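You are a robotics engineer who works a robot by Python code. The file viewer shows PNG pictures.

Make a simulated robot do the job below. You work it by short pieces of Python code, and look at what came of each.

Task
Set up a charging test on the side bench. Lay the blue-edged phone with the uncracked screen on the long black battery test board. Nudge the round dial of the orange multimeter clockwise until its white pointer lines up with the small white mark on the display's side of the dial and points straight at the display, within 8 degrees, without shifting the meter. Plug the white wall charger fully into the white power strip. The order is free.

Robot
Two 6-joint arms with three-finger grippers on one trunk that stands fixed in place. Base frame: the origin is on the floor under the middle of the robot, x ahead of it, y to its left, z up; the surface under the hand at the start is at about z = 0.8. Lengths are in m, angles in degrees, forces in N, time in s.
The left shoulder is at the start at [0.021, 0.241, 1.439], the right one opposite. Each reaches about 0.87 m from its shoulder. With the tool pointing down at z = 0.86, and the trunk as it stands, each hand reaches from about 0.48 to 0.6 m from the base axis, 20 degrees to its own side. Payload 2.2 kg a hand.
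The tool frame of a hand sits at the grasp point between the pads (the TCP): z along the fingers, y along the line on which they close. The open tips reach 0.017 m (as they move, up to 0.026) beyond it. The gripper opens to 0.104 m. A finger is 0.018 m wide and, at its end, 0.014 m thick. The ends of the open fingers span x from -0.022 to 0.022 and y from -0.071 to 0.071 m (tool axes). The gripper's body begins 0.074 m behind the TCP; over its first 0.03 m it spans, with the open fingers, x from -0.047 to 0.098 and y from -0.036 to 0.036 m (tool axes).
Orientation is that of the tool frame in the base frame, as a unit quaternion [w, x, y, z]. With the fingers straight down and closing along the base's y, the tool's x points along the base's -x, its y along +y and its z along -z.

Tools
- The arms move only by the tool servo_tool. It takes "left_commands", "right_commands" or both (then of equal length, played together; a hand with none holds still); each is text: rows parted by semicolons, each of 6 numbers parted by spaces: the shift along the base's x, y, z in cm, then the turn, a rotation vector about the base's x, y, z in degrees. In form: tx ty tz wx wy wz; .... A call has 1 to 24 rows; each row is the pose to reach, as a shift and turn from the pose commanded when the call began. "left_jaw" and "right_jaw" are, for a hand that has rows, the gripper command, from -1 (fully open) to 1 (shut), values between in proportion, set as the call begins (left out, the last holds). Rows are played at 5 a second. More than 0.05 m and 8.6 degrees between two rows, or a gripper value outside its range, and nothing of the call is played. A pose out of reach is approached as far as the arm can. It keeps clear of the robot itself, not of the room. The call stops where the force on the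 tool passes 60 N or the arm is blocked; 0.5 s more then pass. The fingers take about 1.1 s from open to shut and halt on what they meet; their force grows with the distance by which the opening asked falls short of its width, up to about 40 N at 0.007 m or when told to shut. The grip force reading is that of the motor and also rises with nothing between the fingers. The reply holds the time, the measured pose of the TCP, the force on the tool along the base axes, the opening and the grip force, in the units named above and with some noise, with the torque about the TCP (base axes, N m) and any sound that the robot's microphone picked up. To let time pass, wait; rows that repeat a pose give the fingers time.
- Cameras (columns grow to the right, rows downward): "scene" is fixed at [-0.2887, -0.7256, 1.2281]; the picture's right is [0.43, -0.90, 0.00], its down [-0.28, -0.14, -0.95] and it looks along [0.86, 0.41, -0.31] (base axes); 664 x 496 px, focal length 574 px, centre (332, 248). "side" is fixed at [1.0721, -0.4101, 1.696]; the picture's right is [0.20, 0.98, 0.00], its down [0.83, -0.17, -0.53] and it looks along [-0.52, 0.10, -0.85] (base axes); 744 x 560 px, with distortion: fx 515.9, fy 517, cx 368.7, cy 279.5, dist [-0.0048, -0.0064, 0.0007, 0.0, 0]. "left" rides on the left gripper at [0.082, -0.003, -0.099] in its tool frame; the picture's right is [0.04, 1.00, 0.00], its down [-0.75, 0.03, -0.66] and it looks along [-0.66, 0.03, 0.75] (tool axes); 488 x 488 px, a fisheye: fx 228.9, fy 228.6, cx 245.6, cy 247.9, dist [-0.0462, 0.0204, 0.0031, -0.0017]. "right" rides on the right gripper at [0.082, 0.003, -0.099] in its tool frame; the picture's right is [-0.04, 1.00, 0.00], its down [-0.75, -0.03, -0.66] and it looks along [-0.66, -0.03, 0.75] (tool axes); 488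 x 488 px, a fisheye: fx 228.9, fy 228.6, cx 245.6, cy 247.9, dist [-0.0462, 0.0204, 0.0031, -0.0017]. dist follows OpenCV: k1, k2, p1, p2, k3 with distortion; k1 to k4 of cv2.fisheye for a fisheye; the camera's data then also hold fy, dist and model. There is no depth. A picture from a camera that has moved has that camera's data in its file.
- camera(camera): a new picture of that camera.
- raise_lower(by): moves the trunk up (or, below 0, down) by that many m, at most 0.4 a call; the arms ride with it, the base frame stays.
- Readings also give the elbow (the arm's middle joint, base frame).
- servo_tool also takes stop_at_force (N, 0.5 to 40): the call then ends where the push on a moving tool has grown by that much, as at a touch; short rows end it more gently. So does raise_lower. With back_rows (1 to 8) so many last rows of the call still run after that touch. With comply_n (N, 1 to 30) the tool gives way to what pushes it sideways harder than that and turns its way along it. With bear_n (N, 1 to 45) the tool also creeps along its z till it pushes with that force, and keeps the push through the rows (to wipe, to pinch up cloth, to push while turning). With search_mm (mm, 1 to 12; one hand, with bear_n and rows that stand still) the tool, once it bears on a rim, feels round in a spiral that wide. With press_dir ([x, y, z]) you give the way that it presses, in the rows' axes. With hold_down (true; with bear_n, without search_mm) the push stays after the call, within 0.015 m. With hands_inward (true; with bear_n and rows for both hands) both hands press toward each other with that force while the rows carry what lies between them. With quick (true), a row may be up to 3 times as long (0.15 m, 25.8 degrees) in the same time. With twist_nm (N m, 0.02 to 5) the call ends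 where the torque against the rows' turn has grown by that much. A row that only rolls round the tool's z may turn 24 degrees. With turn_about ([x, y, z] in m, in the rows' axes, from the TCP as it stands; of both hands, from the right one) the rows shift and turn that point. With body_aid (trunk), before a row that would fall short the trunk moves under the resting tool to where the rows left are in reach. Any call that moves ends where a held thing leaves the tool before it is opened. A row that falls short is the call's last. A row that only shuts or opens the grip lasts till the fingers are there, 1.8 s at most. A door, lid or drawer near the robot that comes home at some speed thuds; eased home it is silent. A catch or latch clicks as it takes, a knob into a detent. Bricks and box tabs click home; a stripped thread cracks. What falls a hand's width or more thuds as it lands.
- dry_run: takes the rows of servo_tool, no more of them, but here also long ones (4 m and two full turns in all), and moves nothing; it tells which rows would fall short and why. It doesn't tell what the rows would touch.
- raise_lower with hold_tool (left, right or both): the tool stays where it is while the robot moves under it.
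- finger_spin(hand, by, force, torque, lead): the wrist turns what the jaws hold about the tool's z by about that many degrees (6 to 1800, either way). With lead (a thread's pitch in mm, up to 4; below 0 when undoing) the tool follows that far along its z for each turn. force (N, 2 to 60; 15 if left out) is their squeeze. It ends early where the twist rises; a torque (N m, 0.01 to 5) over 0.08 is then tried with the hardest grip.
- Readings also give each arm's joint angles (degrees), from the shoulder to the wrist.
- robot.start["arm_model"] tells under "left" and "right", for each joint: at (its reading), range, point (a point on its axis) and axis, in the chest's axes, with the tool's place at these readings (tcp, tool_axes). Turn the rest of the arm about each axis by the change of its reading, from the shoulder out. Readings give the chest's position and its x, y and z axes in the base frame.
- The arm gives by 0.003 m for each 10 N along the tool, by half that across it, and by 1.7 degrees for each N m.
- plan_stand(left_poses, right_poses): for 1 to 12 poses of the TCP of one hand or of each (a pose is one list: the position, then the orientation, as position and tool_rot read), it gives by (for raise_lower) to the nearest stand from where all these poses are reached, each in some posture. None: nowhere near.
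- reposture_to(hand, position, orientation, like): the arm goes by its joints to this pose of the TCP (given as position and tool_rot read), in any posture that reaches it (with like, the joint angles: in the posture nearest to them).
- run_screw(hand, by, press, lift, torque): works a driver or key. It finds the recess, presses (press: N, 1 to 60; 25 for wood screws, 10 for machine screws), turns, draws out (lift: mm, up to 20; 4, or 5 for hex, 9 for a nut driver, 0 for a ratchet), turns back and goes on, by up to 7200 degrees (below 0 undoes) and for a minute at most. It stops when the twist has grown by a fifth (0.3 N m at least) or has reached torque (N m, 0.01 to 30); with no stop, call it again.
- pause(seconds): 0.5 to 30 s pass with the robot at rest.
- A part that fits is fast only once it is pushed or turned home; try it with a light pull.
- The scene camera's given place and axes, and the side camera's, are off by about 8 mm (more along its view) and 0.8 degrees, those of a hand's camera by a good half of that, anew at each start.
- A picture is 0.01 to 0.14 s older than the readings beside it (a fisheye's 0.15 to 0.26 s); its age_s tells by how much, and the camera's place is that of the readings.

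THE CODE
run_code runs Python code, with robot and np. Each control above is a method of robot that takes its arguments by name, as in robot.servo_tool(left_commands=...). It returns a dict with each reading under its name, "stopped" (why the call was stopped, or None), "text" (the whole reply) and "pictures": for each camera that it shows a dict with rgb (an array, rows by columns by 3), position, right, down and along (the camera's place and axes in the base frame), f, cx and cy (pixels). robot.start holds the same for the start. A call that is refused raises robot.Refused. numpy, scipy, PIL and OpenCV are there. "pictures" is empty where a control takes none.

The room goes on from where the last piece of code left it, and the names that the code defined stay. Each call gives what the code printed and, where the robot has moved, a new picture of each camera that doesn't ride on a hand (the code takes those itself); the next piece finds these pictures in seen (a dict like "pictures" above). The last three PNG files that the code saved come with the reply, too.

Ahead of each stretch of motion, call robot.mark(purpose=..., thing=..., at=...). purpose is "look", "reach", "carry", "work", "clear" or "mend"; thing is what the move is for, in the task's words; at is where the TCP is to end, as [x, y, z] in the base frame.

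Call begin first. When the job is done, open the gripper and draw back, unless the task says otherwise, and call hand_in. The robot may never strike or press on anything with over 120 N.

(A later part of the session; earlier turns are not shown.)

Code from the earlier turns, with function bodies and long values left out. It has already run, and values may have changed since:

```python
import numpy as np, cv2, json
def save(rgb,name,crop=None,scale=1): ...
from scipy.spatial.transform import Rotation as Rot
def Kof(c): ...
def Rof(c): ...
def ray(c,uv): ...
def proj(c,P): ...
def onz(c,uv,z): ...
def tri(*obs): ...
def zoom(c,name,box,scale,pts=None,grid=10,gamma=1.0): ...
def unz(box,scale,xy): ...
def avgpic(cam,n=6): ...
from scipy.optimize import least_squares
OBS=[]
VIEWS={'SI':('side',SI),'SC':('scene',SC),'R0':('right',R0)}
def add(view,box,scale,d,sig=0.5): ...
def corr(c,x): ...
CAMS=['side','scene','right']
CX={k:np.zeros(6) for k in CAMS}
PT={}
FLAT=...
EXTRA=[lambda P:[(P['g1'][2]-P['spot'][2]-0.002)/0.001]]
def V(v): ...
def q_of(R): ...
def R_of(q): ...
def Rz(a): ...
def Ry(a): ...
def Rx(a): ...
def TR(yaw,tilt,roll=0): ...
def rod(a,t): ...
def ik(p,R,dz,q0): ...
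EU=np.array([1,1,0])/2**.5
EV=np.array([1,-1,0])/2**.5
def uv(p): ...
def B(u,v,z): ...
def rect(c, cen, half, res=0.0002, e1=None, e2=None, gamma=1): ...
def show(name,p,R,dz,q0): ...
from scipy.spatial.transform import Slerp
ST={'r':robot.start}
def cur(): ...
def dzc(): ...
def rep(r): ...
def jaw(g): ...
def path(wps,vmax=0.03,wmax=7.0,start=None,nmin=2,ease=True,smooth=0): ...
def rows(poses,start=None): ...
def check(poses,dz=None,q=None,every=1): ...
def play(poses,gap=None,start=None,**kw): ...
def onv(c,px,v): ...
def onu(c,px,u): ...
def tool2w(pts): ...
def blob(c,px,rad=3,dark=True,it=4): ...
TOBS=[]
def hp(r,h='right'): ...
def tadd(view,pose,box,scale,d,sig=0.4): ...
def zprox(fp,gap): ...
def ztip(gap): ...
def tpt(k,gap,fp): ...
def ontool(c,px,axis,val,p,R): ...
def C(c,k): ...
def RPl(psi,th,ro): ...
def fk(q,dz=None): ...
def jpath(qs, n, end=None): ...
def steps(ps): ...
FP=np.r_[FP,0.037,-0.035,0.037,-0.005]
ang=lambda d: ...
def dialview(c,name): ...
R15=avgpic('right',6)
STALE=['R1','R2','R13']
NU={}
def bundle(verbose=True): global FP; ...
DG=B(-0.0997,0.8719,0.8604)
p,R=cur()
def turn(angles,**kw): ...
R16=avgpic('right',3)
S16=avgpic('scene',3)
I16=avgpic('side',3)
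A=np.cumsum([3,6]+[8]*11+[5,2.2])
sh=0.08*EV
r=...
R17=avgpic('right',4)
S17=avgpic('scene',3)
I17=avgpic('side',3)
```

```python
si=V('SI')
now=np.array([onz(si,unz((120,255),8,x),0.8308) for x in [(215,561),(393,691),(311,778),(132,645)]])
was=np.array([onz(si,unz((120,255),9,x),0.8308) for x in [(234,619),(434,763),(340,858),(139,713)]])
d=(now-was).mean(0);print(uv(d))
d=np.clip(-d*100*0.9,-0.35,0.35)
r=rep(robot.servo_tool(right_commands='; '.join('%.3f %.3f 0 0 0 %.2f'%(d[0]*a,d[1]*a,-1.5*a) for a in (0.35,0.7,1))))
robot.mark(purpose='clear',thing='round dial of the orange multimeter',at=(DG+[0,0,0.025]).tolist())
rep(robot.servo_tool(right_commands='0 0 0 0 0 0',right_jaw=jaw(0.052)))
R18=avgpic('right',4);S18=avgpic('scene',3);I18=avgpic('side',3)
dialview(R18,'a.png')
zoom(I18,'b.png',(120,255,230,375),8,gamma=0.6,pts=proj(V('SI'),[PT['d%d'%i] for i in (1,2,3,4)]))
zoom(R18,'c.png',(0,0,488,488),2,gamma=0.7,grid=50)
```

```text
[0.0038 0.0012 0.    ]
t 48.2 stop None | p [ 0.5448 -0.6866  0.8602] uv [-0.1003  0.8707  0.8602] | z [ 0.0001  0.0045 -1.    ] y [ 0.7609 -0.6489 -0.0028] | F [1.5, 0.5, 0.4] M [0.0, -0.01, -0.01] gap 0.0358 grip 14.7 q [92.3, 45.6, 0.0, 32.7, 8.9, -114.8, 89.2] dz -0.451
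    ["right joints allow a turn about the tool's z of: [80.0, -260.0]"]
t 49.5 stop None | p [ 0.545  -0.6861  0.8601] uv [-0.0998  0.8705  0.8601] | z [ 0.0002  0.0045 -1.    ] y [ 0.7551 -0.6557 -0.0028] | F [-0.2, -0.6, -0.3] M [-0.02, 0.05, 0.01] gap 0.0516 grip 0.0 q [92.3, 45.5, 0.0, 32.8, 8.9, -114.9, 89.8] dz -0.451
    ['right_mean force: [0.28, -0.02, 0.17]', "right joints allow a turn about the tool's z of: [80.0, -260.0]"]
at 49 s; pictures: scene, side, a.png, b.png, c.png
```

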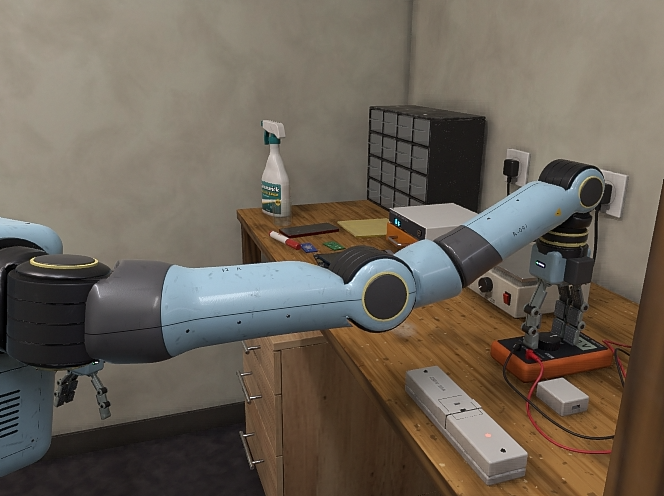

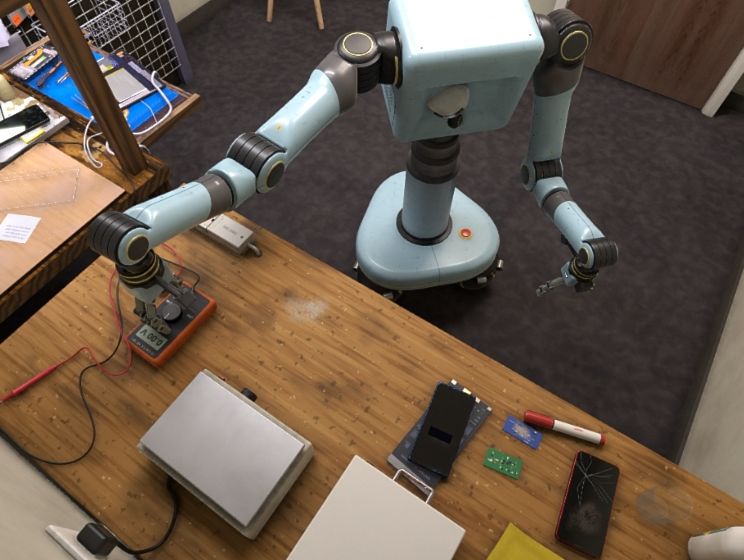

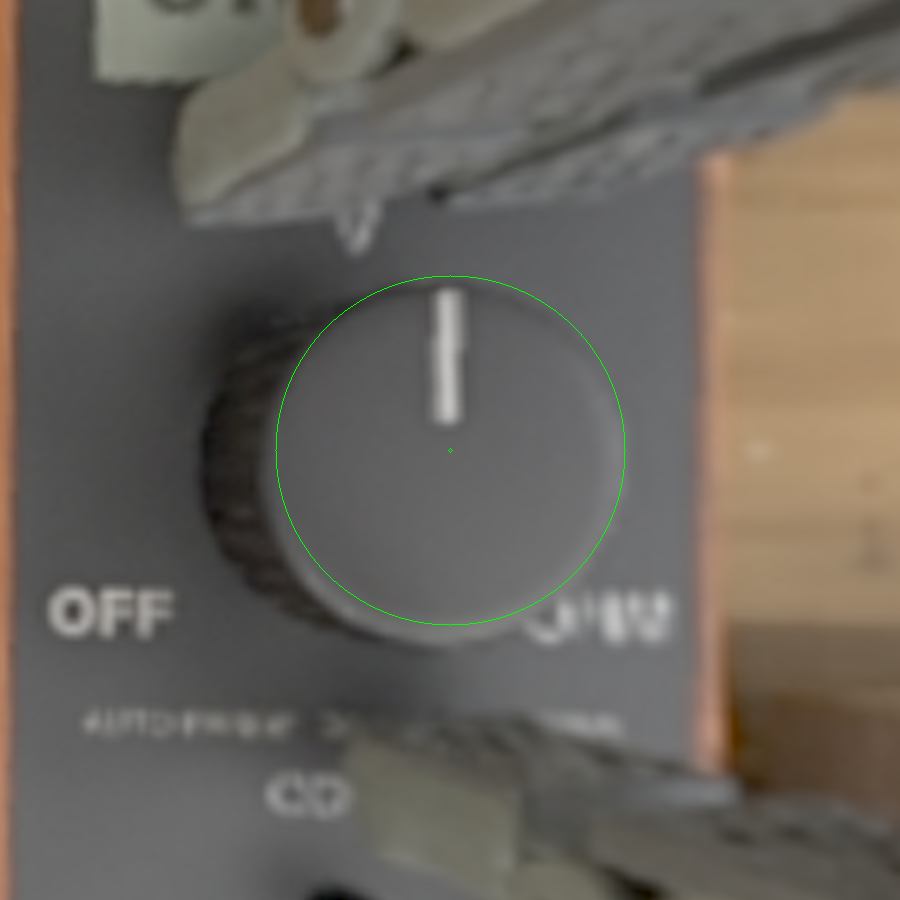

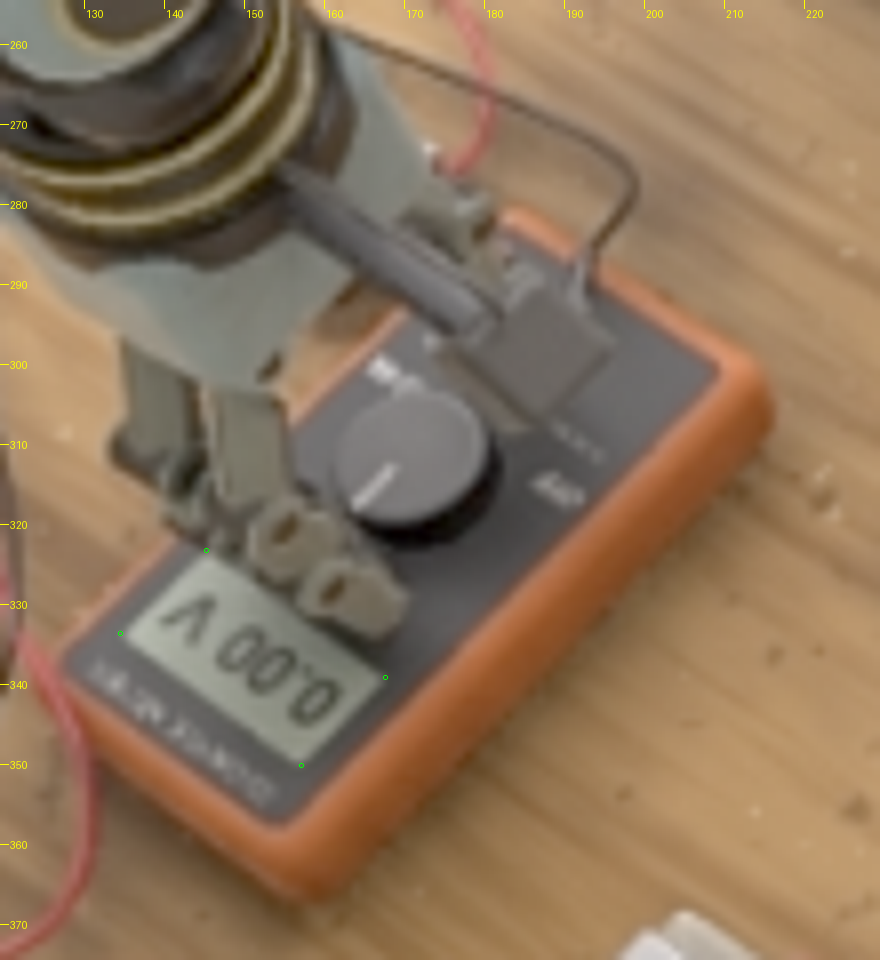

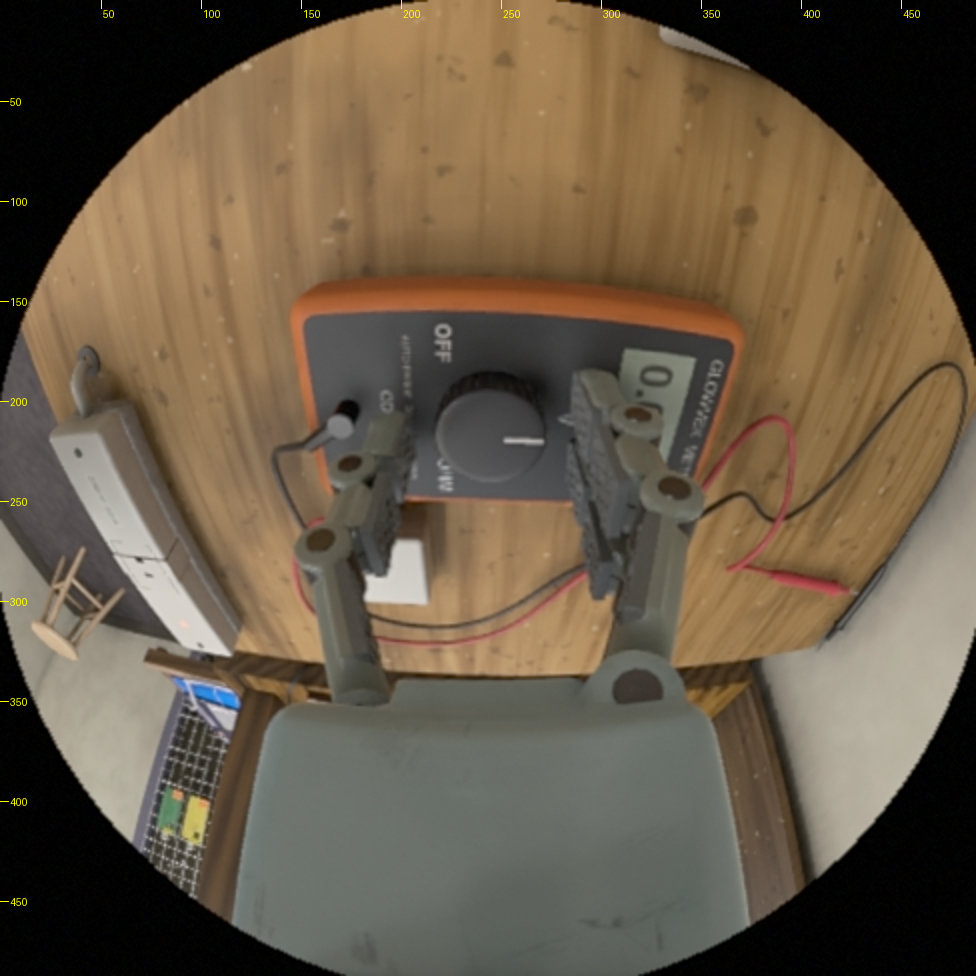

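```python
r15,sc=V('R15'),V('SC')
def curve3d(pa,pb):
    pb=np.array(pb,float);t=np.linspace(0,len(pb)-1,300);pb=np.c_[np.interp(t,range(len(pb)),pb[:,0]),np.interp(t,range(len(pb)),pb[:,1])]
    out=[]
    for a in pa:
        zs=np.linspace(0.80,0.845,46);P=np.array([onz(r15,a,z) for z in zs]);q=proj(sc,P)
        d=np.linalg.norm(q[:,None]-pb[None],axis=2).min(1);i=d.argmin();out.append(np.r_[uv(P[i]),d[i]])
    return np.array(out)
print('red',curve3d([unz((130,0),4,x) for x in [(520,460),(480,400),(468,350),(495,295),(530,235),(545,150),(535,70),(517,5)]],[unz((480,315),8,x) for x in [(470,360),(500,400),(503,450),(475,515),(440,575),(405,650),(385,730),(395,810),(435,878),(520,960)]]))
print('black',curve3d([unz((130,0),4,x) for x in [(790,430),(760,320),(690,230),(610,160),(540,110),(460,58),(375,5)]],[unz((480,315),8,x) for x in [(265,290),(220,370),(198,450),(215,525),(290,610),(400,695),(500,785),(620,878),(760,960)]]))
cc=np.mean([PT['c%d'%i] for i in (1,2,3,4)],0);print(uv(cc),ang(PT['c4']-PT['c1']+PT['c3']-PT['c2']))
RC=TR(45,25,180);TIP=B(-0.2000,0.8207,0.8115);CG=TIP-0.026*RC[:,2];print(uv(CG))
CPRE=CG-0.03*RC[:,2]
qc=show('cpre',CPRE,RC,dzc(),[80,55,0,50,40,-110,90]);qg=show('cg',CG,RC,dzc(),qc)
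p,R=cur();qu=show('up',p+[0,0,0.025],R,dzc(),ST['r']['right_joint angles'])
RI=TR(-45,65,0);HOV=B(-0.2003,0.637,0.90)
for dz in (dzc(),-0.2,-0.1):
    print('dz',dz);check(path([(B(-0.2,0.72,0.91),Slerp([0,1],Rot.from_matrix([RC,RI]))(0.5).as_matrix()),(HOV,RI)],wmax=12,start=(CG+[0,0,0.05]-0.02*EU,RC),ease=False),dz=dz,q=qg)
```

```text
red [[-0.1458  0.8201  0.839   0.2054]
 [-0.1557  0.8184  0.836   0.0346]
 [-0.1624  0.8145  0.832   0.2291]
 [-0.1665  0.8054  0.821   0.0619]
 [-0.1715  0.7928  0.807   0.0849]
 [-0.1827  0.7787  0.8     0.5726]
 [-0.1913  0.7754  0.823   0.0664]
 [-0.1977  0.7742  0.838   0.0967]]
black [[-0.1231  0.7843  0.827   0.1274]
 [-0.1381  0.774   0.815   0.1522]
 [-0.1567  0.7723  0.811   0.1732]
 [-0.174   0.7738  0.809   0.1013]
 [-0.188   0.7759  0.808   0.296 ]
 [-0.2045  0.7779  0.805   0.0711]
 [-0.2224  0.78    0.804   0.3516]]
[-0.1965  0.8207  0.8218] 44.66292835368802
[-0.211   0.8207  0.8351]
cpre dz -0.4505 [  62.   74.    0.   46.   71. -113.   99.] err 0.0 elbow [ 0.172 -0.569  0.944] wrist [ 0.359 -0.802  1.054] d 0.632
cg dz -0.4505 [  53.   75.    0.   49.   79. -107.  101.] err 0.0 elbow [ 0.159 -0.571  0.935] wrist [ 0.368 -0.793  1.027] d 0.625
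up dz -0.4505 [  99.   44.    0.   28.    4. -114.   88.] err 0.0 elbow [ 0.325 -0.48   0.995] wrist [ 0.545 -0.687  1.097] d 0.656
dz -0.4505
0 [-0.2248  0.8006  0.8901] [  35.   90.    0.   61.   96. -100.  100.] e 1.4 elb [ 0.11 -0.58  1.  ] wr [ 0.35 -0.76  1.09] d 0.600
1 [-0.2186  0.7804  0.895 ] [  36.   90.    0.   68.   90. -103.   97.] e 18.4 elb [ 0.11 -0.58  1.  ] wr [ 0.37 -0.73  1.11] d 0.581
2 [-0.2124  0.7603  0.9   ] [  37.   90.    0.   76.   84. -106.   95.] e 34.8 elb [ 0.11 -0.58  1.  ] wr [ 0.38 -0.69  1.12] d 0.556
3 [-0.2062  0.7401  0.905 ] [  38.   90.    0.   86.   78. -109.   94.] e 50.1 elb [ 0.11 -0.58  1.  ] wr [ 0.39 -0.64  1.13] d 0.526
4 [-0.2   0.72  0.91] [  38.   90.    0.   96.   72. -112.   94.] e 63.7 elb [ 0.11 -0.58  1.  ] wr [ 0.4  -0.58  1.13] d 0.488
5 [-0.2001  0.7034  0.908 ] [  35.   90.    0.  105.   66. -115.   94.] e 78.7 elb [ 0.11 -0.58  1.  ] wr [ 0.4  -0.53  1.11] d 0.451
6 [-0.2001  0.6868  0.906 ] [  31.   92.    0.  115.   60. -115.   96.] e 92.2 elb [ 0.1  -0.58  1.01] wr [ 0.39 -0.48  1.09] d 0.407
7 [-0.2002  0.6702  0.904 ] [  24.   95.    0.  125.   54. -115.   99.] e 104.0 elb [ 0.1  -0.58  1.02] wr [ 0.38 -0.42  1.06] d 0.358
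8 [-0.2002  0.6536  0.902 ] [  15.  100.    0.  135.   47. -115.  105.] e 113.8 elb [ 0.11 -0.58  1.04] wr [ 0.35 -0.38  1.02] d 0.309
9 [-0.2003  0.637   0.9   ] [   6.  106.    0.  143.   41. -115.  112.] e 122.1 elb [ 0.12 -0.57  1.07] wr [ 0.32 -0.34  0.98] d 0.266
dz -0.2
0 [-0.2248  0.8006  0.8901] [ 26.  62.   0.  45.  71. -84.  87.] e 0.0 elb [ 0.12 -0.54  1.11] wr [ 0.35 -0.76  1.09] d 0.634
1 [-0.2186  0.7804  0.895 ] [  7.  70.   0.  65.  77. -75.  94.] e 0.0 elb [ 0.06 -0.56  1.13] wr [ 0.34 -0.72  1.1 ] d 0.590
2 [-0.2124  0.7603  0.9   ] [-16.  84.   0.  80.  84. -58. 101.] e 0.0 elb [ 0.04 -0.58  1.2 ] wr [ 0.33 -0.67  1.1 ] d 0.546
3 [-0.2062  0.7401  0.905 ] [-23.  90.   0.  89.  75. -54. 108.] e 13.6 elb [ 0.05 -0.58  1.23] wr [ 0.34 -0.62  1.1 ] d 0.515
4 [-0.2   0.72  0.91] [-25.  90.   0.  98.  58. -59. 117.] e 24.6 elb [ 0.05 -0.58  1.23] wr [ 0.34 -0.57  1.09] d 0.479
5 [-0.2001  0.7034  0.908 ] [-29.  90.   0. 106.  41. -63. 125.] e 30.1 elb [ 0.05 -0.58  1.22] wr [ 0.32 -0.52  1.07] d 0.445
6 [-0.2001  0.6868  0.906 ] [-36.  90.   0. 113.  24. -68. 131.] e 31.3 elb [ 0.05 -0.58  1.22] wr [ 0.29 -0.49  1.04] d 0.414
7 [-0.2002  0.6702  0.904 ] [-44.  90.   0. 118.   8. -73. 135.] e 28.8 elb [ 0.04 -0.58  1.22] wr [ 0.26 -0.46  1.02] d 0.392
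8 [-0.2002  0.6536  0.902 ] [-51.  90.   0. 121.  -7. -77. 136.] e 23.7 elb [ 0.04 -0.58  1.22] wr [ 0.22 -0.45  0.99] d 0.378
9 [-0.2003  0.637   0.9   ] [-59.  90.   0. 122. -20. -80. 135.] e 16.9 elb [ 0.04 -0.58  1.21] wr [ 0.18 -0.44  0.97] d 0.372
dz -0.1
0 [-0.2248  0.8006  0.8901] [ 45.  52.   0.  11.  56. -72.  66.] e 1.0 elb [ 0.19 -0.51  1.21] wr [ 0.35 -0.76  1.09] d 0.663
1 [-0.2186  0.7804  0.895 ] [ 13.  57.   0.  51.  66. -70.  84.] e 0.0 elb [ 0.09 -0.53  1.17] wr [ 0.34 -0.72  1.1 ] d 0.621
2 [-0.2124  0.7603  0.9   ] [ -1.  62.   0.  69.  63. -63.  91.] e 0.0 elb [ 0.05 -0.54  1.18] wr [ 0.33 -0.67  1.1 ] d 0.579
3 [-0.2062  0.7401  0.905 ] [-12.  66.   0.  82.  55. -57. 100.] e 0.0 elb [ 0.02 -0.55  1.2 ] wr [ 0.32 -0.62  1.1 ] d 0.538
4 [-0.2   0.72  0.91] [-21.  69.   0.  93.  43. -54. 108.] e 0.0 elb [ 0.01 -0.56  1.22] wr [ 0.3  -0.58  1.1 ] d 0.501
5 [-0.2001  0.7034  0.908 ] [-27.  70.   0.  99.  27. -54. 114.] e 0.0 elb [-0.01 -0.56  1.22] wr [ 0.28 -0.54  1.08] d 0.475
6 [-0.2001  0.6868  0.906 ] [-31.  67.   0. 104.  12. -56. 115.] e 0.0 elb [-0.02 -0.56  1.21] wr [ 0.25 -0.51  1.06] d 0.455
7 [-0.2002  0.6702  0.904 ] [-35.  63.   0. 107.  -4. -57. 113.] e 0.0 elb [-0.04 -0.55  1.19] wr [ 0.23 -0.49  1.04] d 0.442
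8 [-0.2002  0.6536  0.902 ] [-37.  57.   0. 108. -19. -57. 110.] e 0.0 elb [-0.07 -0.53  1.17] wr [ 0.2  -0.47  1.01] d 0.436
9 [-0.2003  0.637   0.9   ] [-40.  51.   0. 108. -35. -54. 107.] e 0.0 elb [-0.09 -0.51  1.16] wr [ 0.17 -0.46  0.99] d 0.438
at 49 s; pictures: none, as the robot has not moved
```

```python
def quick(p,R,sh):
    w=p-0.2122*R[:,2];o=w-sh;d=np.linalg.norm(o);l1,l2=0.3445,0.3183
    ce=(d*d-l1*l1-l2*l2)/(2*l1*l2)
    if ce>1: return d,9,999
    A=l1+l2*ce;s2=-o[1]/A
    if abs(s2)>1: return d,s2,999
    c2=np.sqrt(1-s2*s2);Bq=l2*np.sqrt(1-ce*ce)
    ph=np.arctan2(o[2],o[0])-np.arctan2(Bq,A*c2)
    e=sh+l1*np.array([c2*np.cos(ph),-s2,c2*np.sin(ph)]);f=(w-e)/l2
    return d,s2,np.degrees(np.arccos(f@R[:,2]))+5
shL=fk(ST['r']['right_joint angles'])[2][1]
best=[]
for u in np.arange(-0.23,-0.15,0.01):
  for v in np.arange(0.76,0.86,0.01):
    for z in (0.875,0.89,0.91):
      for t in range(-30,6,5):
        for lean in (0,10,20):
          R=Rot.from_rotvec(-np.radians(lean)*EU).as_matrix()@TR(-135,t);P=B(u,v,z)
          a=quick(P,R,shL);b=quick(P,R,np.array([0.021,-0.2414,1.44-0.15]))
          m=min((115-a[2])/3,(0.995-a[1])/0.015,(0.66-b[0])/0.008)
          best.append((round(m,2),round(u,3),round(v,3),z,t,lean,np.round(a,3),round(b[0],3)))
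best.sort(key=lambda x:-x[0])
for b in best[:8]: print(b)
for b in [b for b in best if b[1]<-0.195][:6]: print(b)
p,R=cur()
ps=jpath([qu,[84,56,0,36,34,-114,92],show('hi',CG-0.045*RC[:,2],RC,dzc(),qc),qc],15)
check(ps);print(steps(ps),robot.dry_run(right_commands=rows(ps+[(CG,RC),(CG+[0,0,0.008]-0.018*EU+0.005*EV,RC)]))['text'])
```

```text
(np.float64(3.58), np.float64(-0.15), np.float64(0.84), 0.875, -15, 20, array([  0.558,   0.941, 103.129]), np.float64(0.627))
(np.float64(3.32), np.float64(-0.17), np.float64(0.84), 0.875, -10, 20, array([  0.558,   0.944, 105.033]), np.float64(0.625))
(np.float64(3.19), np.float64(-0.18), np.float64(0.85), 0.89, -15, 20, array([  0.576,   0.943, 105.371]), np.float64(0.634))
(np.float64(3.19), np.float64(-0.16), np.float64(0.84), 0.89, -15, 20, array([  0.562,   0.943, 105.429]), np.float64(0.623))
(np.float64(3.13), np.float64(-0.18), np.float64(0.85), 0.875, -10, 20, array([  0.569,   0.936, 105.321]), np.float64(0.635))
(np.float64(3.06), np.float64(-0.15), np.float64(0.84), 0.89, -20, 20, array([  0.565,   0.949, 102.6  ]), np.float64(0.627))
(np.float64(3.05), np.float64(-0.15), np.float64(0.83), 0.875, -10, 20, array([  0.545,   0.939, 105.837]), np.float64(0.614))
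(np.float64(3.04), np.float64(-0.21), np.float64(0.85), 0.875, -5, 20, array([  0.571,   0.946, 105.866]), np.float64(0.635))
(np.float64(3.04), np.float64(-0.21), np.float64(0.85), 0.875, -5, 20, array([  0.571,   0.946, 105.866]), np.float64(0.635))
(np.float64(2.89), np.float64(-0.21), np.float64(0.85), 0.89, -10, 20, array([  0.578,   0.952, 106.193]), np.float64(0.634))
(np.float64(2.85), np.float64(-0.2), np.float64(0.85), 0.875, -10, 20, array([  0.573,   0.952, 103.788]), np.float64(0.637))
(np.float64(2.77), np.float64(-0.2), np.float64(0.85), 0.875, -5, 20, array([  0.569,   0.938, 106.684]), np.float64(0.634))
(np.float64(2.75), np.float64(-0.22), np.float64(0.85), 0.875, -5, 20, array([  0.573,   0.954, 105.02 ]), np.float64(0.636))
(np.float64(2.72), np.float64(-0.23), np.float64(0.85), 0.875, 0, 20, array([  0.571,   0.947, 106.845]), np.float64(0.634))
hi dz -0.4505 [  67.   73.    0.   44.   67. -115.   98.] err 0.9 elbow [ 0.177 -0.569  0.95 ] wrist [ 0.353 -0.806  1.068] d 0.634
0 [-0.0993  0.8714  0.8697] [  96.   45.    0.   29.    6. -114.   89.] e 0.0 elb [ 0.32 -0.48  0.98] wr [ 0.55 -0.69  1.08] d 0.654
1 [-0.0992  0.872   0.8836] [ 100.   44.    0.   26.    3. -113.   88.] e 0.0 elb [ 0.33 -0.48  1.  ] wr [ 0.55 -0.69  1.1 ] d 0.657
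2 [-0.1013  0.8722  0.8801] [  99.   45.    0.   27.    5. -113.   88.] e 0.0 elb [ 0.32 -0.48  1.  ] wr [ 0.54 -0.69  1.09] d 0.656
3 [-0.1074  0.8717  0.8709] [  96.   47.    0.   28.   10. -113.   89.] e 0.0 elb [ 0.32 -0.49  0.99] wr [ 0.53 -0.7   1.08] d 0.655
4 [-0.1166  0.8702  0.8604] [  93.   49.    0.   30.   17. -114.   89.] e 0.0 elb [ 0.31 -0.5   0.97] wr [ 0.52 -0.72  1.07] d 0.653
5 [-0.1279  0.8673  0.8519] [  89.   52.    0.   33.   24. -114.   90.] e 0.0 elb [ 0.29 -0.51  0.96] wr [ 0.5  -0.73  1.06] d 0.651
6 [-0.1401  0.8634  0.8469] [  86.   55.    0.   35.   31. -114.   91.] e 0.0 elb [ 0.28 -0.52  0.95] wr [ 0.48 -0.75  1.05] d 0.648
7 [-0.1538  0.8592  0.8459] [  83.   58.    0.   36.   37. -114.   92.] e 0.0 elb [ 0.26 -0.53  0.95] wr [ 0.46 -0.76  1.05] d 0.646
8 [-0.1736  0.854   0.8506] [  80.   61.    0.   38.   43. -114.   93.] e 0.0 elb [ 0.24 -0.54  0.95] wr [ 0.43 -0.77  1.05] d 0.644
9 [-0.1956  0.8474  0.8592] [  77.   64.    0.   39.   49. -114.   94.] e 0.0 elb [ 0.23 -0.55  0.95] wr [ 0.41 -0.79  1.06] d 0.642
10 [-0.2152  0.8396  0.869 ] [  75.   68.    0.   41.   55. -115.   95.] e 0.0 elb [ 0.21 -0.56  0.95] wr [ 0.38 -0.8   1.06] d 0.640
11 [-0.2283  0.8311  0.8764] [  72.   71.    0.   42.   60. -115.   96.] e 0.0 elb [ 0.19 -0.56  0.95] wr [ 0.36 -0.81  1.07] d 0.638
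12 [-0.2314  0.823   0.8773] [  68.   73.    0.   44.   66. -115.   97.] e 0.0 elb [ 0.18 -0.57  0.95] wr [ 0.35 -0.81  1.07] d 0.635
13 [-0.2268  0.8199  0.8693] [  64.   74.    0.   45.   69. -114.   98.] e 0.0 elb [ 0.17 -0.57  0.95] wr [ 0.36 -0.8   1.06] d 0.633
14 [-0.2237  0.8207  0.8623] [  62.   74.    0.   46.   71. -113.   99.] e 0.0 elb [ 0.17 -0.57  0.94] wr [ 0.36 -0.8   1.05] d 0.632
(np.float64(0.02453175164046667), np.float64(3.64274694827714)) every row is in reach
at 49 s; pictures: scene, side
```

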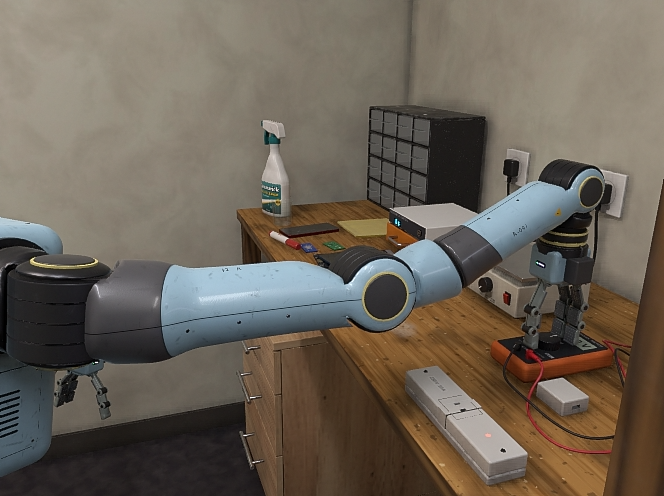

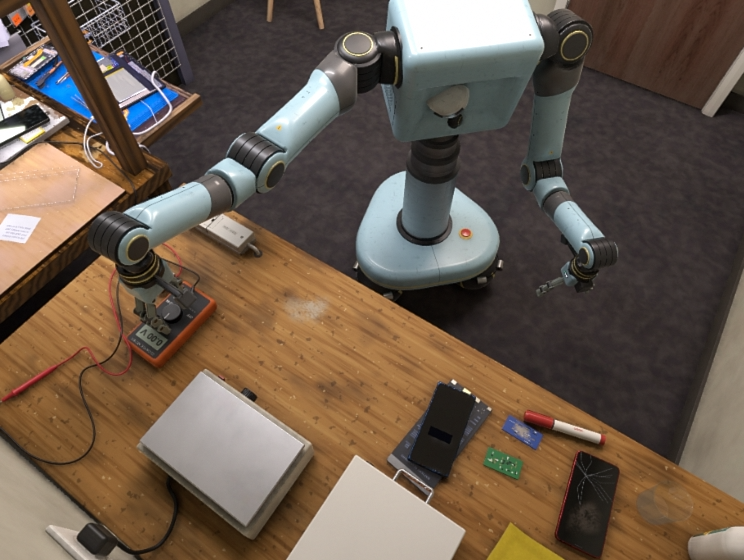

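```python
def LN(lean): return Rot.from_rotvec(-np.radians(lean)*EU).as_matrix()
RC=TR(44.8,25,180);TIP=B(-0.2000,0.8207,0.8115);CG=TIP-0.026*RC[:,2];CPRE=CG-0.026*RC[:,2]
p,R=cur()
ps=path([(p+[0,0,0.026],R),(B(-0.16,0.862,0.888),LN(4)@TR(-133,-12)),(B(-0.218,0.828,0.876),LN(2)@TR(-135,-24)),(CPRE,RC)],vmax=0.016,wmax=5,smooth=0.5)
check(ps);t=robot.dry_run(right_commands=rows(ps+[(CG,RC),(CG+[0,0,0.008]-0.018*EU+0.005*EV,RC)]))['text'];print(steps(ps),t)
if t.startswith('every'):
    robot.mark(purpose='reach',thing='white wall charger',at=CG.tolist())
    play(ps,gap=0.053)
    R19=avgpic('right',4);S19=avgpic('scene',3);I19=avgpic('side',3);ST19=ST['r']
    zoom(R19,'a.png',(0,0,488,488),2,gamma=0.7,grid=50,pts=proj(C(R19,'right'),list(PT.values())))
    zoom(I19,'b.png',(90,240,230,375),7,gamma=0.6)
    zoom(S19,'c.png',(480,290,640,430),7,gamma=0.6)
```

```text
0 [-0.0998  0.8705  0.8662] [  94.   45.    0.   31.    7. -114.   89.] e 0.0 elb [ 0.32 -0.48  0.98] wr [ 0.54 -0.69  1.08] d 0.653
1 [-0.0998  0.8705  0.8784] [  97.   45.    0.   29.    5. -114.   89.] e 0.0 elb [ 0.32 -0.48  0.99] wr [ 0.54 -0.69  1.09] d 0.654
2 [-0.1074  0.8694  0.8863] [  98.   46.    0.   29.    6. -115.   88.] e 0.7 elb [ 0.32 -0.49  0.99] wr [ 0.53 -0.7   1.1 ] d 0.654
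3 [-0.1225  0.8673  0.8868] [  97.   48.    0.   30.   11. -115.   88.] e 3.5 elb [ 0.31 -0.5   0.99] wr [ 0.51 -0.71  1.1 ] d 0.653
4 [-0.1376  0.8652  0.8873] [  95.   51.    0.   32.   16. -115.   88.] e 5.5 elb [ 0.3  -0.51  0.98] wr [ 0.49 -0.73  1.1 ] d 0.652
5 [-0.1528  0.863   0.8878] [  93.   54.    0.   34.   22. -115.   89.] e 6.5 elb [ 0.28 -0.52  0.98] wr [ 0.47 -0.75  1.1 ] d 0.649
6 [-0.1668  0.858   0.8866] [  84.   59.    0.   42.   35. -115.   93.] e 8.1 elb [ 0.26 -0.53  0.96] wr [ 0.44 -0.75  1.09] d 0.639
7 [-0.1798  0.8504  0.8839] [  76.   64.    0.   47.   47. -115.   97.] e 6.8 elb [ 0.23 -0.55  0.94] wr [ 0.42 -0.76  1.08] d 0.629
8 [-0.1928  0.8428  0.8812] [  73.   67.    0.   48.   53. -115.   98.] e 4.0 elb [ 0.21 -0.55  0.94] wr [ 0.4  -0.77  1.08] d 0.629
9 [-0.2058  0.8352  0.8785] [  71.   69.    0.   46.   58. -115.   98.] e 0.9 elb [ 0.2  -0.56  0.95] wr [ 0.38 -0.78  1.08] d 0.631
10 [-0.217   0.8279  0.8739] [  66.   72.    0.   46.   66. -114.   99.] e 0.0 elb [ 0.18 -0.57  0.95] wr [ 0.37 -0.8   1.07] d 0.631
11 [-0.2207  0.823   0.8641] [  63.   73.    0.   46.   71. -112.   99.] e 0.0 elb [ 0.17 -0.57  0.94] wr [ 0.36 -0.8   1.06] d 0.631
12 [-0.222   0.8206  0.8586] [  60.   74.    0.   47.   73. -112.  100.] e 0.0 elb [ 0.17 -0.57  0.94] wr [ 0.36 -0.8   1.05] d 0.630
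(np.float64(0.015301535109286878), np.float64(3.13756301457925)) right hand would fall short: row 4, 5, 6, 7, 8, 9, 10, 11, 12, 13, 14, 15 (row 4: joint 5 at its end (1 is at the shoulder); short by 0.015 m and 3.0 degrees; another posture of the arm reaches the last pose; with body_aid the robot looks for a place from which the rows are in reach)
at 49 s; pictures: scene, side
```

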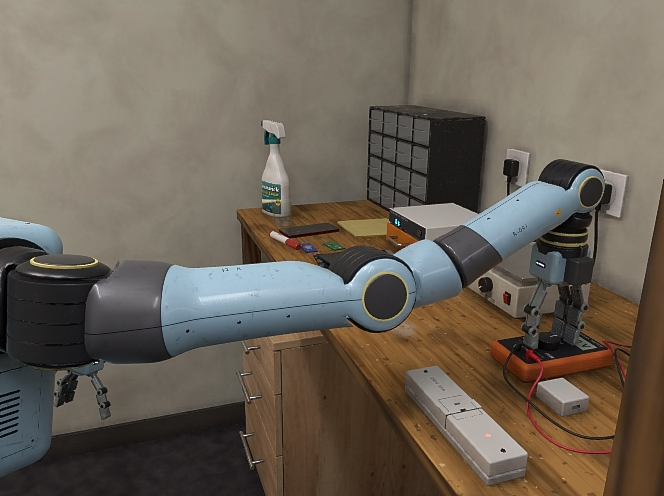

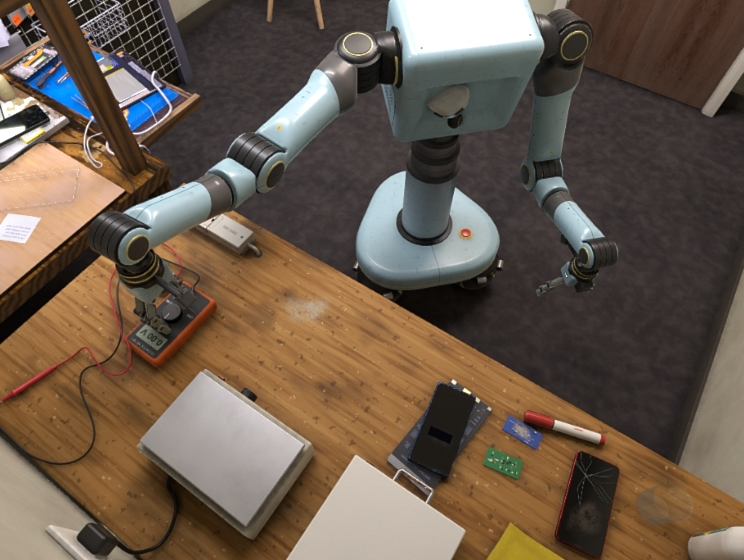

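```python
p,R=cur()
print(quick(p,R,shL))
cands=[]
for u in (-0.13,-0.15,-0.17):
  for v in (0.845,0.855,0.865,0.875):
    for t in (12,17,22):
      for lean in (-3,0,3,6):
        ps=path([(p+[0,0,0.025],R),(B(u,v,0.888),LN(lean)@TR(-133,-t)),(B(-0.216,0.83,0.874),LN(1)@TR(-135,-25)),(CPRE,RC)],vmax=0.016,wmax=5,smooth=0.5)
        Q=np.array([quick(a,b,shL) for a,b in ps[2:]])
        if Q[:,0].max()<0.6585: cands.append((round(Q[:,2].max()+0.2*Q[:,2].mean(),2),u,v,t,lean,ps))
cands.sort(key=lambda x:x[0]);print([c[:5] for c in cands[:6]])
ps=cands[0][5]
check(ps);t=robot.dry_run(right_commands=rows(ps+[(CG,RC),(CG+[0,0,0.008]-0.018*EU+0.005*EV,RC)]))['text'];print(steps(ps),t)
print(np.round([min((a+b@np.array([x,y,0.026]))[2] for x in(-.022,.022) for y in(-.042,.042)) for a,b in ps],3))
```

```text
(np.float64(0.651728506194222), np.float64(0.6966903746454812), np.float64(113.7768813681449))
[(np.float64(143.39), -0.17, 0.875, 17, 3), (np.float64(143.43), -0.15, 0.875, 22, 3), (np.float64(143.46), -0.17, 0.875, 12, 3), (np.float64(143.46), -0.17, 0.875, 22, 6), (np.float64(143.52), -0.13, 0.875, 22, 3), (np.float64(143.53), -0.15, 0.875, 22, 6)]
0 [-0.0998  0.8705  0.8664] [  94.   45.    0.   31.    7. -114.   89.] e 0.0 elb [ 0.32 -0.48  0.98] wr [ 0.54 -0.69  1.08] d 0.653
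1 [-0.1     0.8705  0.8789] [  97.   45.    0.   29.    5. -114.   88.] e 0.0 elb [ 0.32 -0.48  0.99] wr [ 0.54 -0.69  1.09] d 0.655
2 [-0.1095  0.8711  0.8855] [  98.   46.    0.   28.    7. -114.   88.] e 0.0 elb [ 0.32 -0.49  0.99] wr [ 0.53 -0.7   1.1 ] d 0.655
3 [-0.1253  0.8721  0.8862] [  98.   49.    0.   28.   12. -114.   88.] e 0.0 elb [ 0.31 -0.5   0.99] wr [ 0.51 -0.72  1.1 ] d 0.655
4 [-0.1411  0.8732  0.8868] [  98.   52.    0.   27.   16. -113.   87.] e 0.0 elb [ 0.29 -0.51  1.  ] wr [ 0.49 -0.74  1.1 ] d 0.656
5 [-0.1568  0.8742  0.8875] [ 100.   54.    0.   25.   18. -112.   85.] e 0.0 elb [ 0.28 -0.52  1.  ] wr [ 0.47 -0.76  1.09] d 0.658
6 [-0.1715  0.8724  0.8872] [  99.   56.    0.   24.   22. -111.   85.] e 0.0 elb [ 0.27 -0.53  1.  ] wr [ 0.45 -0.78  1.09] d 0.658
7 [-0.1829  0.8624  0.8841] [  92.   59.    0.   31.   32. -114.   87.] e 0.0 elb [ 0.26 -0.54  0.98] wr [ 0.43 -0.78  1.08] d 0.653
8 [-0.1939  0.8516  0.8807] [  84.   63.    0.   36.   43. -115.   91.] e 3.1 elb [ 0.24 -0.55  0.96] wr [ 0.41 -0.79  1.08] d 0.646
9 [-0.205   0.8408  0.8774] [  76.   67.    0.   42.   55. -115.   95.] e 2.6 elb [ 0.21 -0.56  0.95] wr [ 0.39 -0.79  1.07] d 0.638
10 [-0.2151  0.8304  0.8727] [  71.   70.    0.   43.   62. -115.   97.] e 0.0 elb [ 0.19 -0.56  0.95] wr [ 0.37 -0.8   1.06] d 0.636
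11 [-0.22    0.8237  0.8638] [  64.   73.    0.   45.   69. -113.   99.] e 0.0 elb [ 0.18 -0.57  0.94] wr [ 0.36 -0.8   1.06] d 0.632
12 [-0.222   0.8206  0.8586] [  60.   74.    0.   47.   73. -112.  100.] e 0.0 elb [ 0.17 -0.57  0.94] wr [ 0.36 -0.8   1.05] d 0.630
(np.float64(0.015812069317653187), np.float64(3.830263629464245)) right hand would fall short: row 9, 10, 11 (row 9: joint 5 at its end (1 is at the shoulder); short by 0.009 m and 1.0 degrees; another posture of the arm reaches the last pose; with body_aid the robot looks for a place from which the rows are in reach)
[0.84  0.853 0.858 0.857 0.856 0.855 0.854 0.851 0.847 0.844 0.839 0.831 0.826]
at 49 s; pictures: scene, side
```

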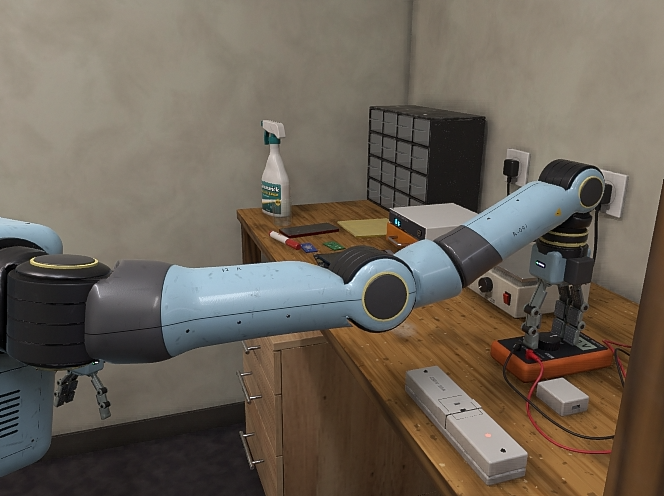

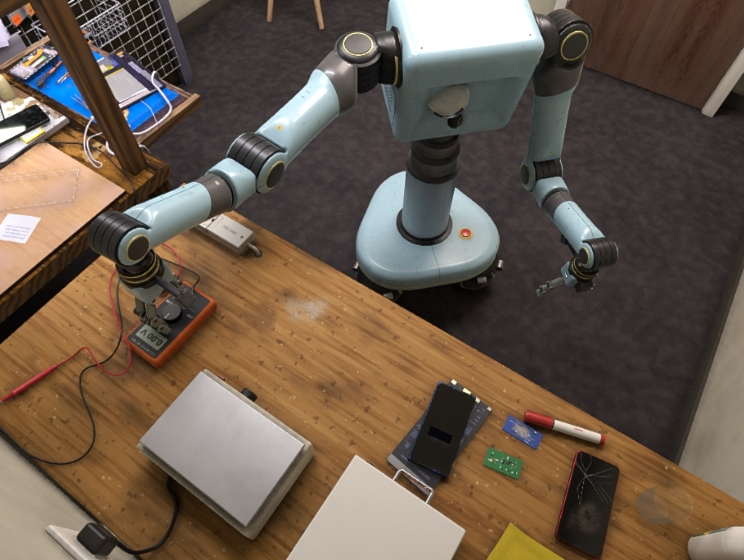

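```python
for (t2,l2) in [(27,2),(28,4),(29,5),(30,7),(27,8)]:
    ps=path([(p+[0,0,0.025],R),(B(-0.155,0.875,0.887),LN(3.5)@TR(-133,-21)),(B(-0.2,0.845,0.875),LN(l2)@TR(-135,-t2)),(B(-0.217,0.828,0.869),LN(1.5)@TR(-135,-26)),(CPRE,RC)],vmax=0.016,wmax=5,smooth=0.5)
    t=robot.dry_run(right_commands=rows(ps+[(CG,RC),(CG+[0,0,0.008]-0.018*EU+0.005*EV,RC)]))['text'];print(t2,l2,t)
    if t.startswith('every'): break
print(np.round([min((a+b@np.array([x,y,0.026]))[2] for x in(-.022,.022) for y in(-.042,.042)) for a,b in ps],3))
if t.startswith('every'):
    robot.mark(purpose='reach',thing='white wall charger',at=CG.tolist())
    play(ps)
    R19=avgpic('right',4);S19=avgpic('scene',3);I19=avgpic('side',3);ST19=ST['r']
    zoom(R19,'a.png',(0,0,488,488),2,gamma=0.7,grid=50,pts=proj(C(R19,'right'),list(PT.values())))
    zoom(I19,'b.png',(90,240,230,375),7,gamma=0.6)
    zoom(S19,'c.png',(480,290,640,430),7,gamma=0.6)
```

```text
27 2 every row is in reach
[0.84  0.852 0.858 0.856 0.855 0.853 0.852 0.849 0.846 0.842 0.839 0.836 0.83  0.826]
t 52.8 stop None | p [ 0.4229 -0.7376  0.8594] uv [-0.2225  0.8206  0.8594] | z [ 0.2969  0.2986 -0.907 ] y [ 0.7078 -0.7065 -0.0009] | F [-0.7, 0.1, 0.0] M [0.01, -0.04, 0.01] gap 0.0516 grip 0.0 q [60.0, 74.3, 0.0, 47.1, 73.2, -112.0, 99.8] dz -0.450
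    ["right joints allow a turn about the tool's z of: [70.0, -270.0]"]
at 53 s; pictures: scene, side, a.png, b.png, c.png
```

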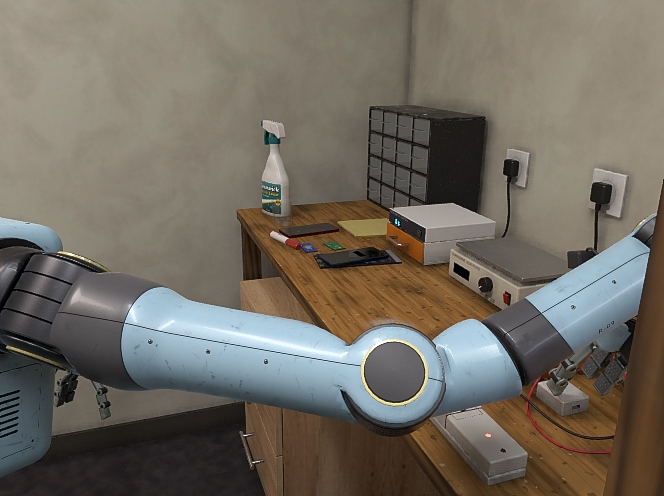

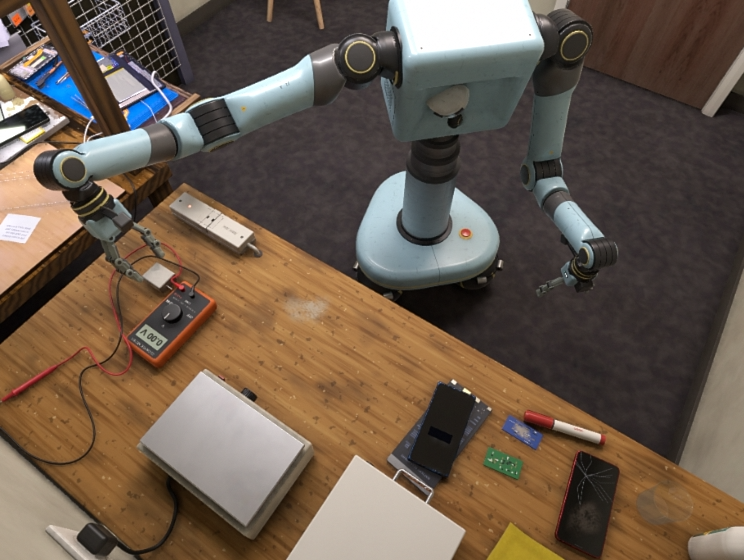

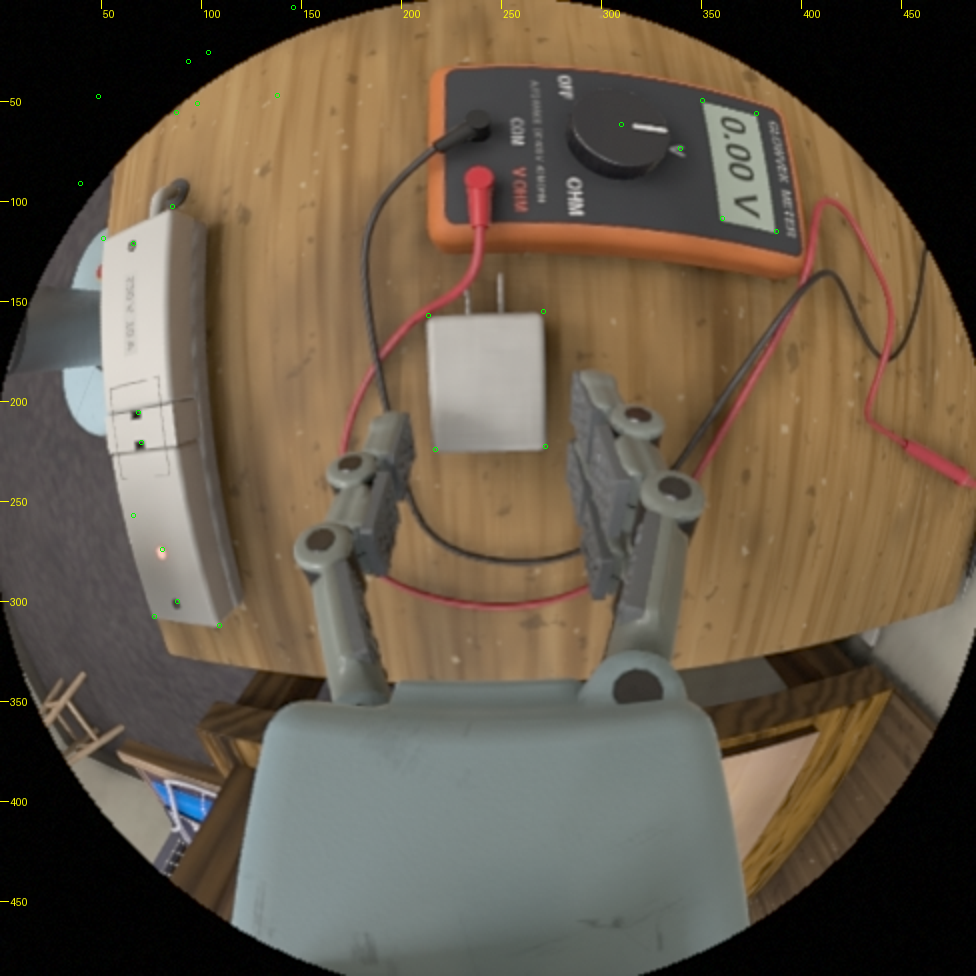

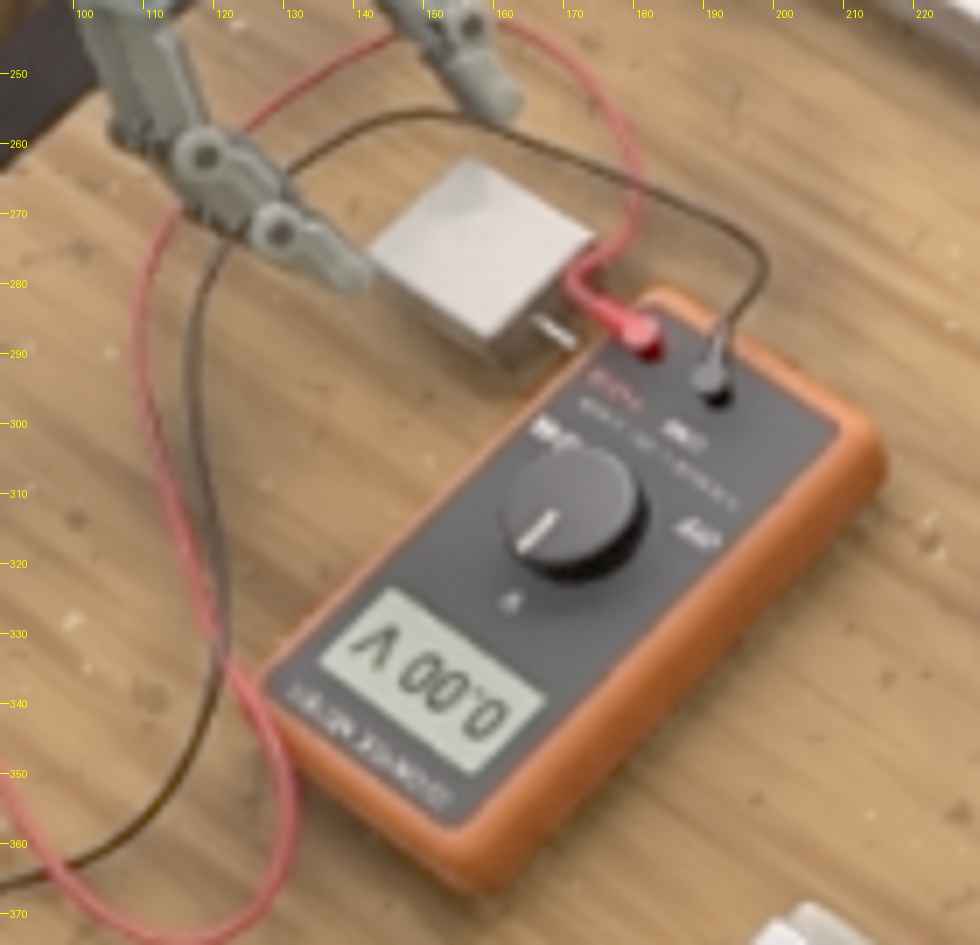

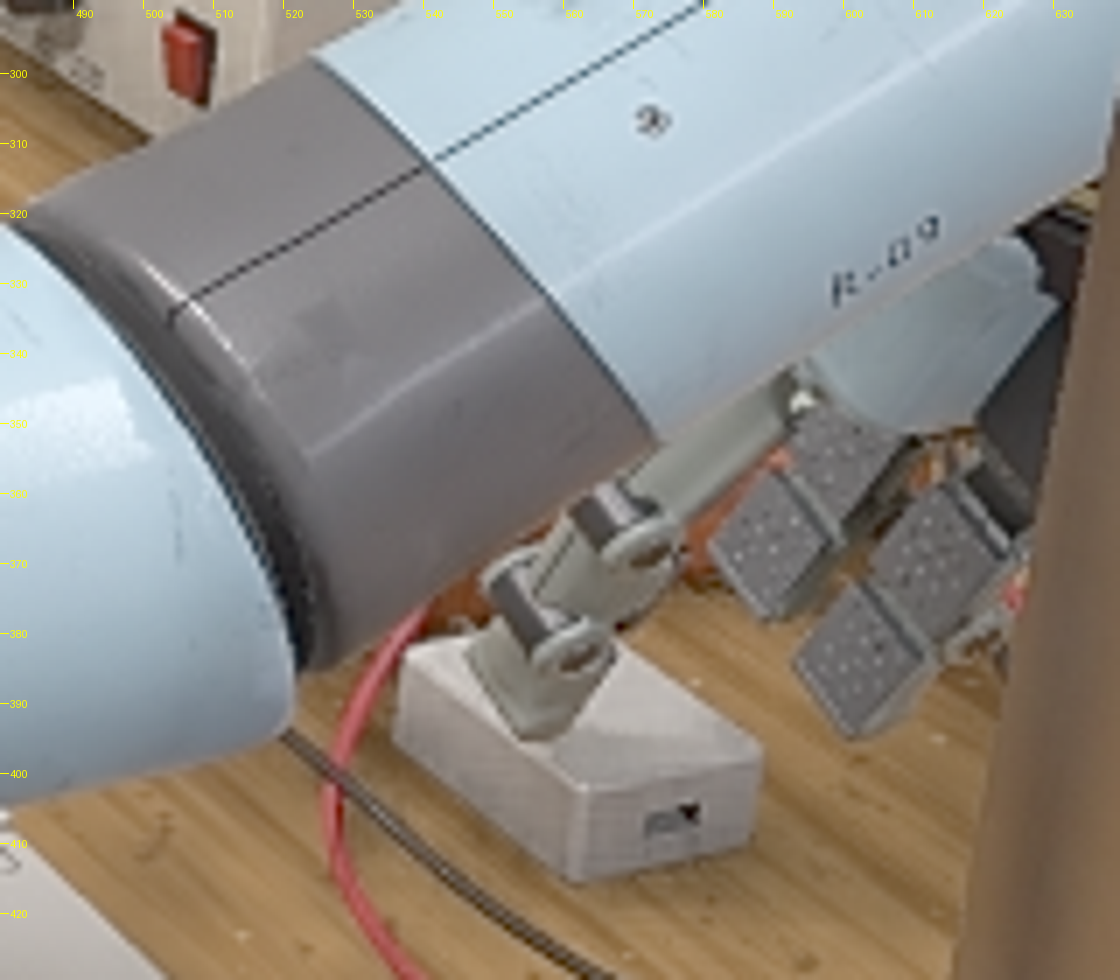

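```python
r=play(path([(CG,RC)],vmax=0.01),stop_at_force=6)
if r['stopped'] is None and np.linalg.norm(cur()[0]-CG)<0.003:
    rep(robot.servo_tool(right_commands='0 0 0 0 0 0',right_jaw=1))
R20=avgpic('right',6);S20=avgpic('scene',3);I20=avgpic('side',3);ST20=ST['r']
zoom(R20,'a.png',(140,110,350,300),5,gamma=0.7,pts=proj(C(R20,'right'),list(PT.values())))
zoom(I20,'b.png',(90,240,230,375),7,gamma=0.6)
zoom(S20,'c.png',(480,310,640,450),7,gamma=0.6)
```

```text
t 55.0 stop None | p [ 0.4303 -0.7293  0.8345] uv [-0.2114  0.82    0.8345] | z [ 0.3033  0.2952 -0.906 ] y [ 0.7013 -0.7129  0.0025] | F [-0.6, -0.4, -0.5] M [-0.02, 0.01, -0.02] gap 0.0516 grip 0.1 q [49.3, 76.4, 0.0, 50.6, 82.7, -105.4, 102.5] dz -0.450
    ["right joints allow a turn about the tool's z of: [70.0, -270.0]"]
t 56.0 stop None | p [ 0.43   -0.7294  0.8349] uv [-0.2117  0.8198  0.8349] | z [ 0.305   0.2959 -0.9052] y [ 0.7012 -0.713   0.0032] | F [-0.5, 0.3, 1.1] M [-0.02, -0.02, 0.02] gap 0.0428 grip 38.8 q [49.2, 76.5, 0.0, 50.6, 82.8, -105.4, 102.5] dz -0.450
    ['right_mean force: [0.57, 0.51, 0.96]', "right joints allow a turn about the tool's z of: [70.0, -270.0]"]
at 56 s; pictures: scene, side, a.png, b.png, c.png
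```

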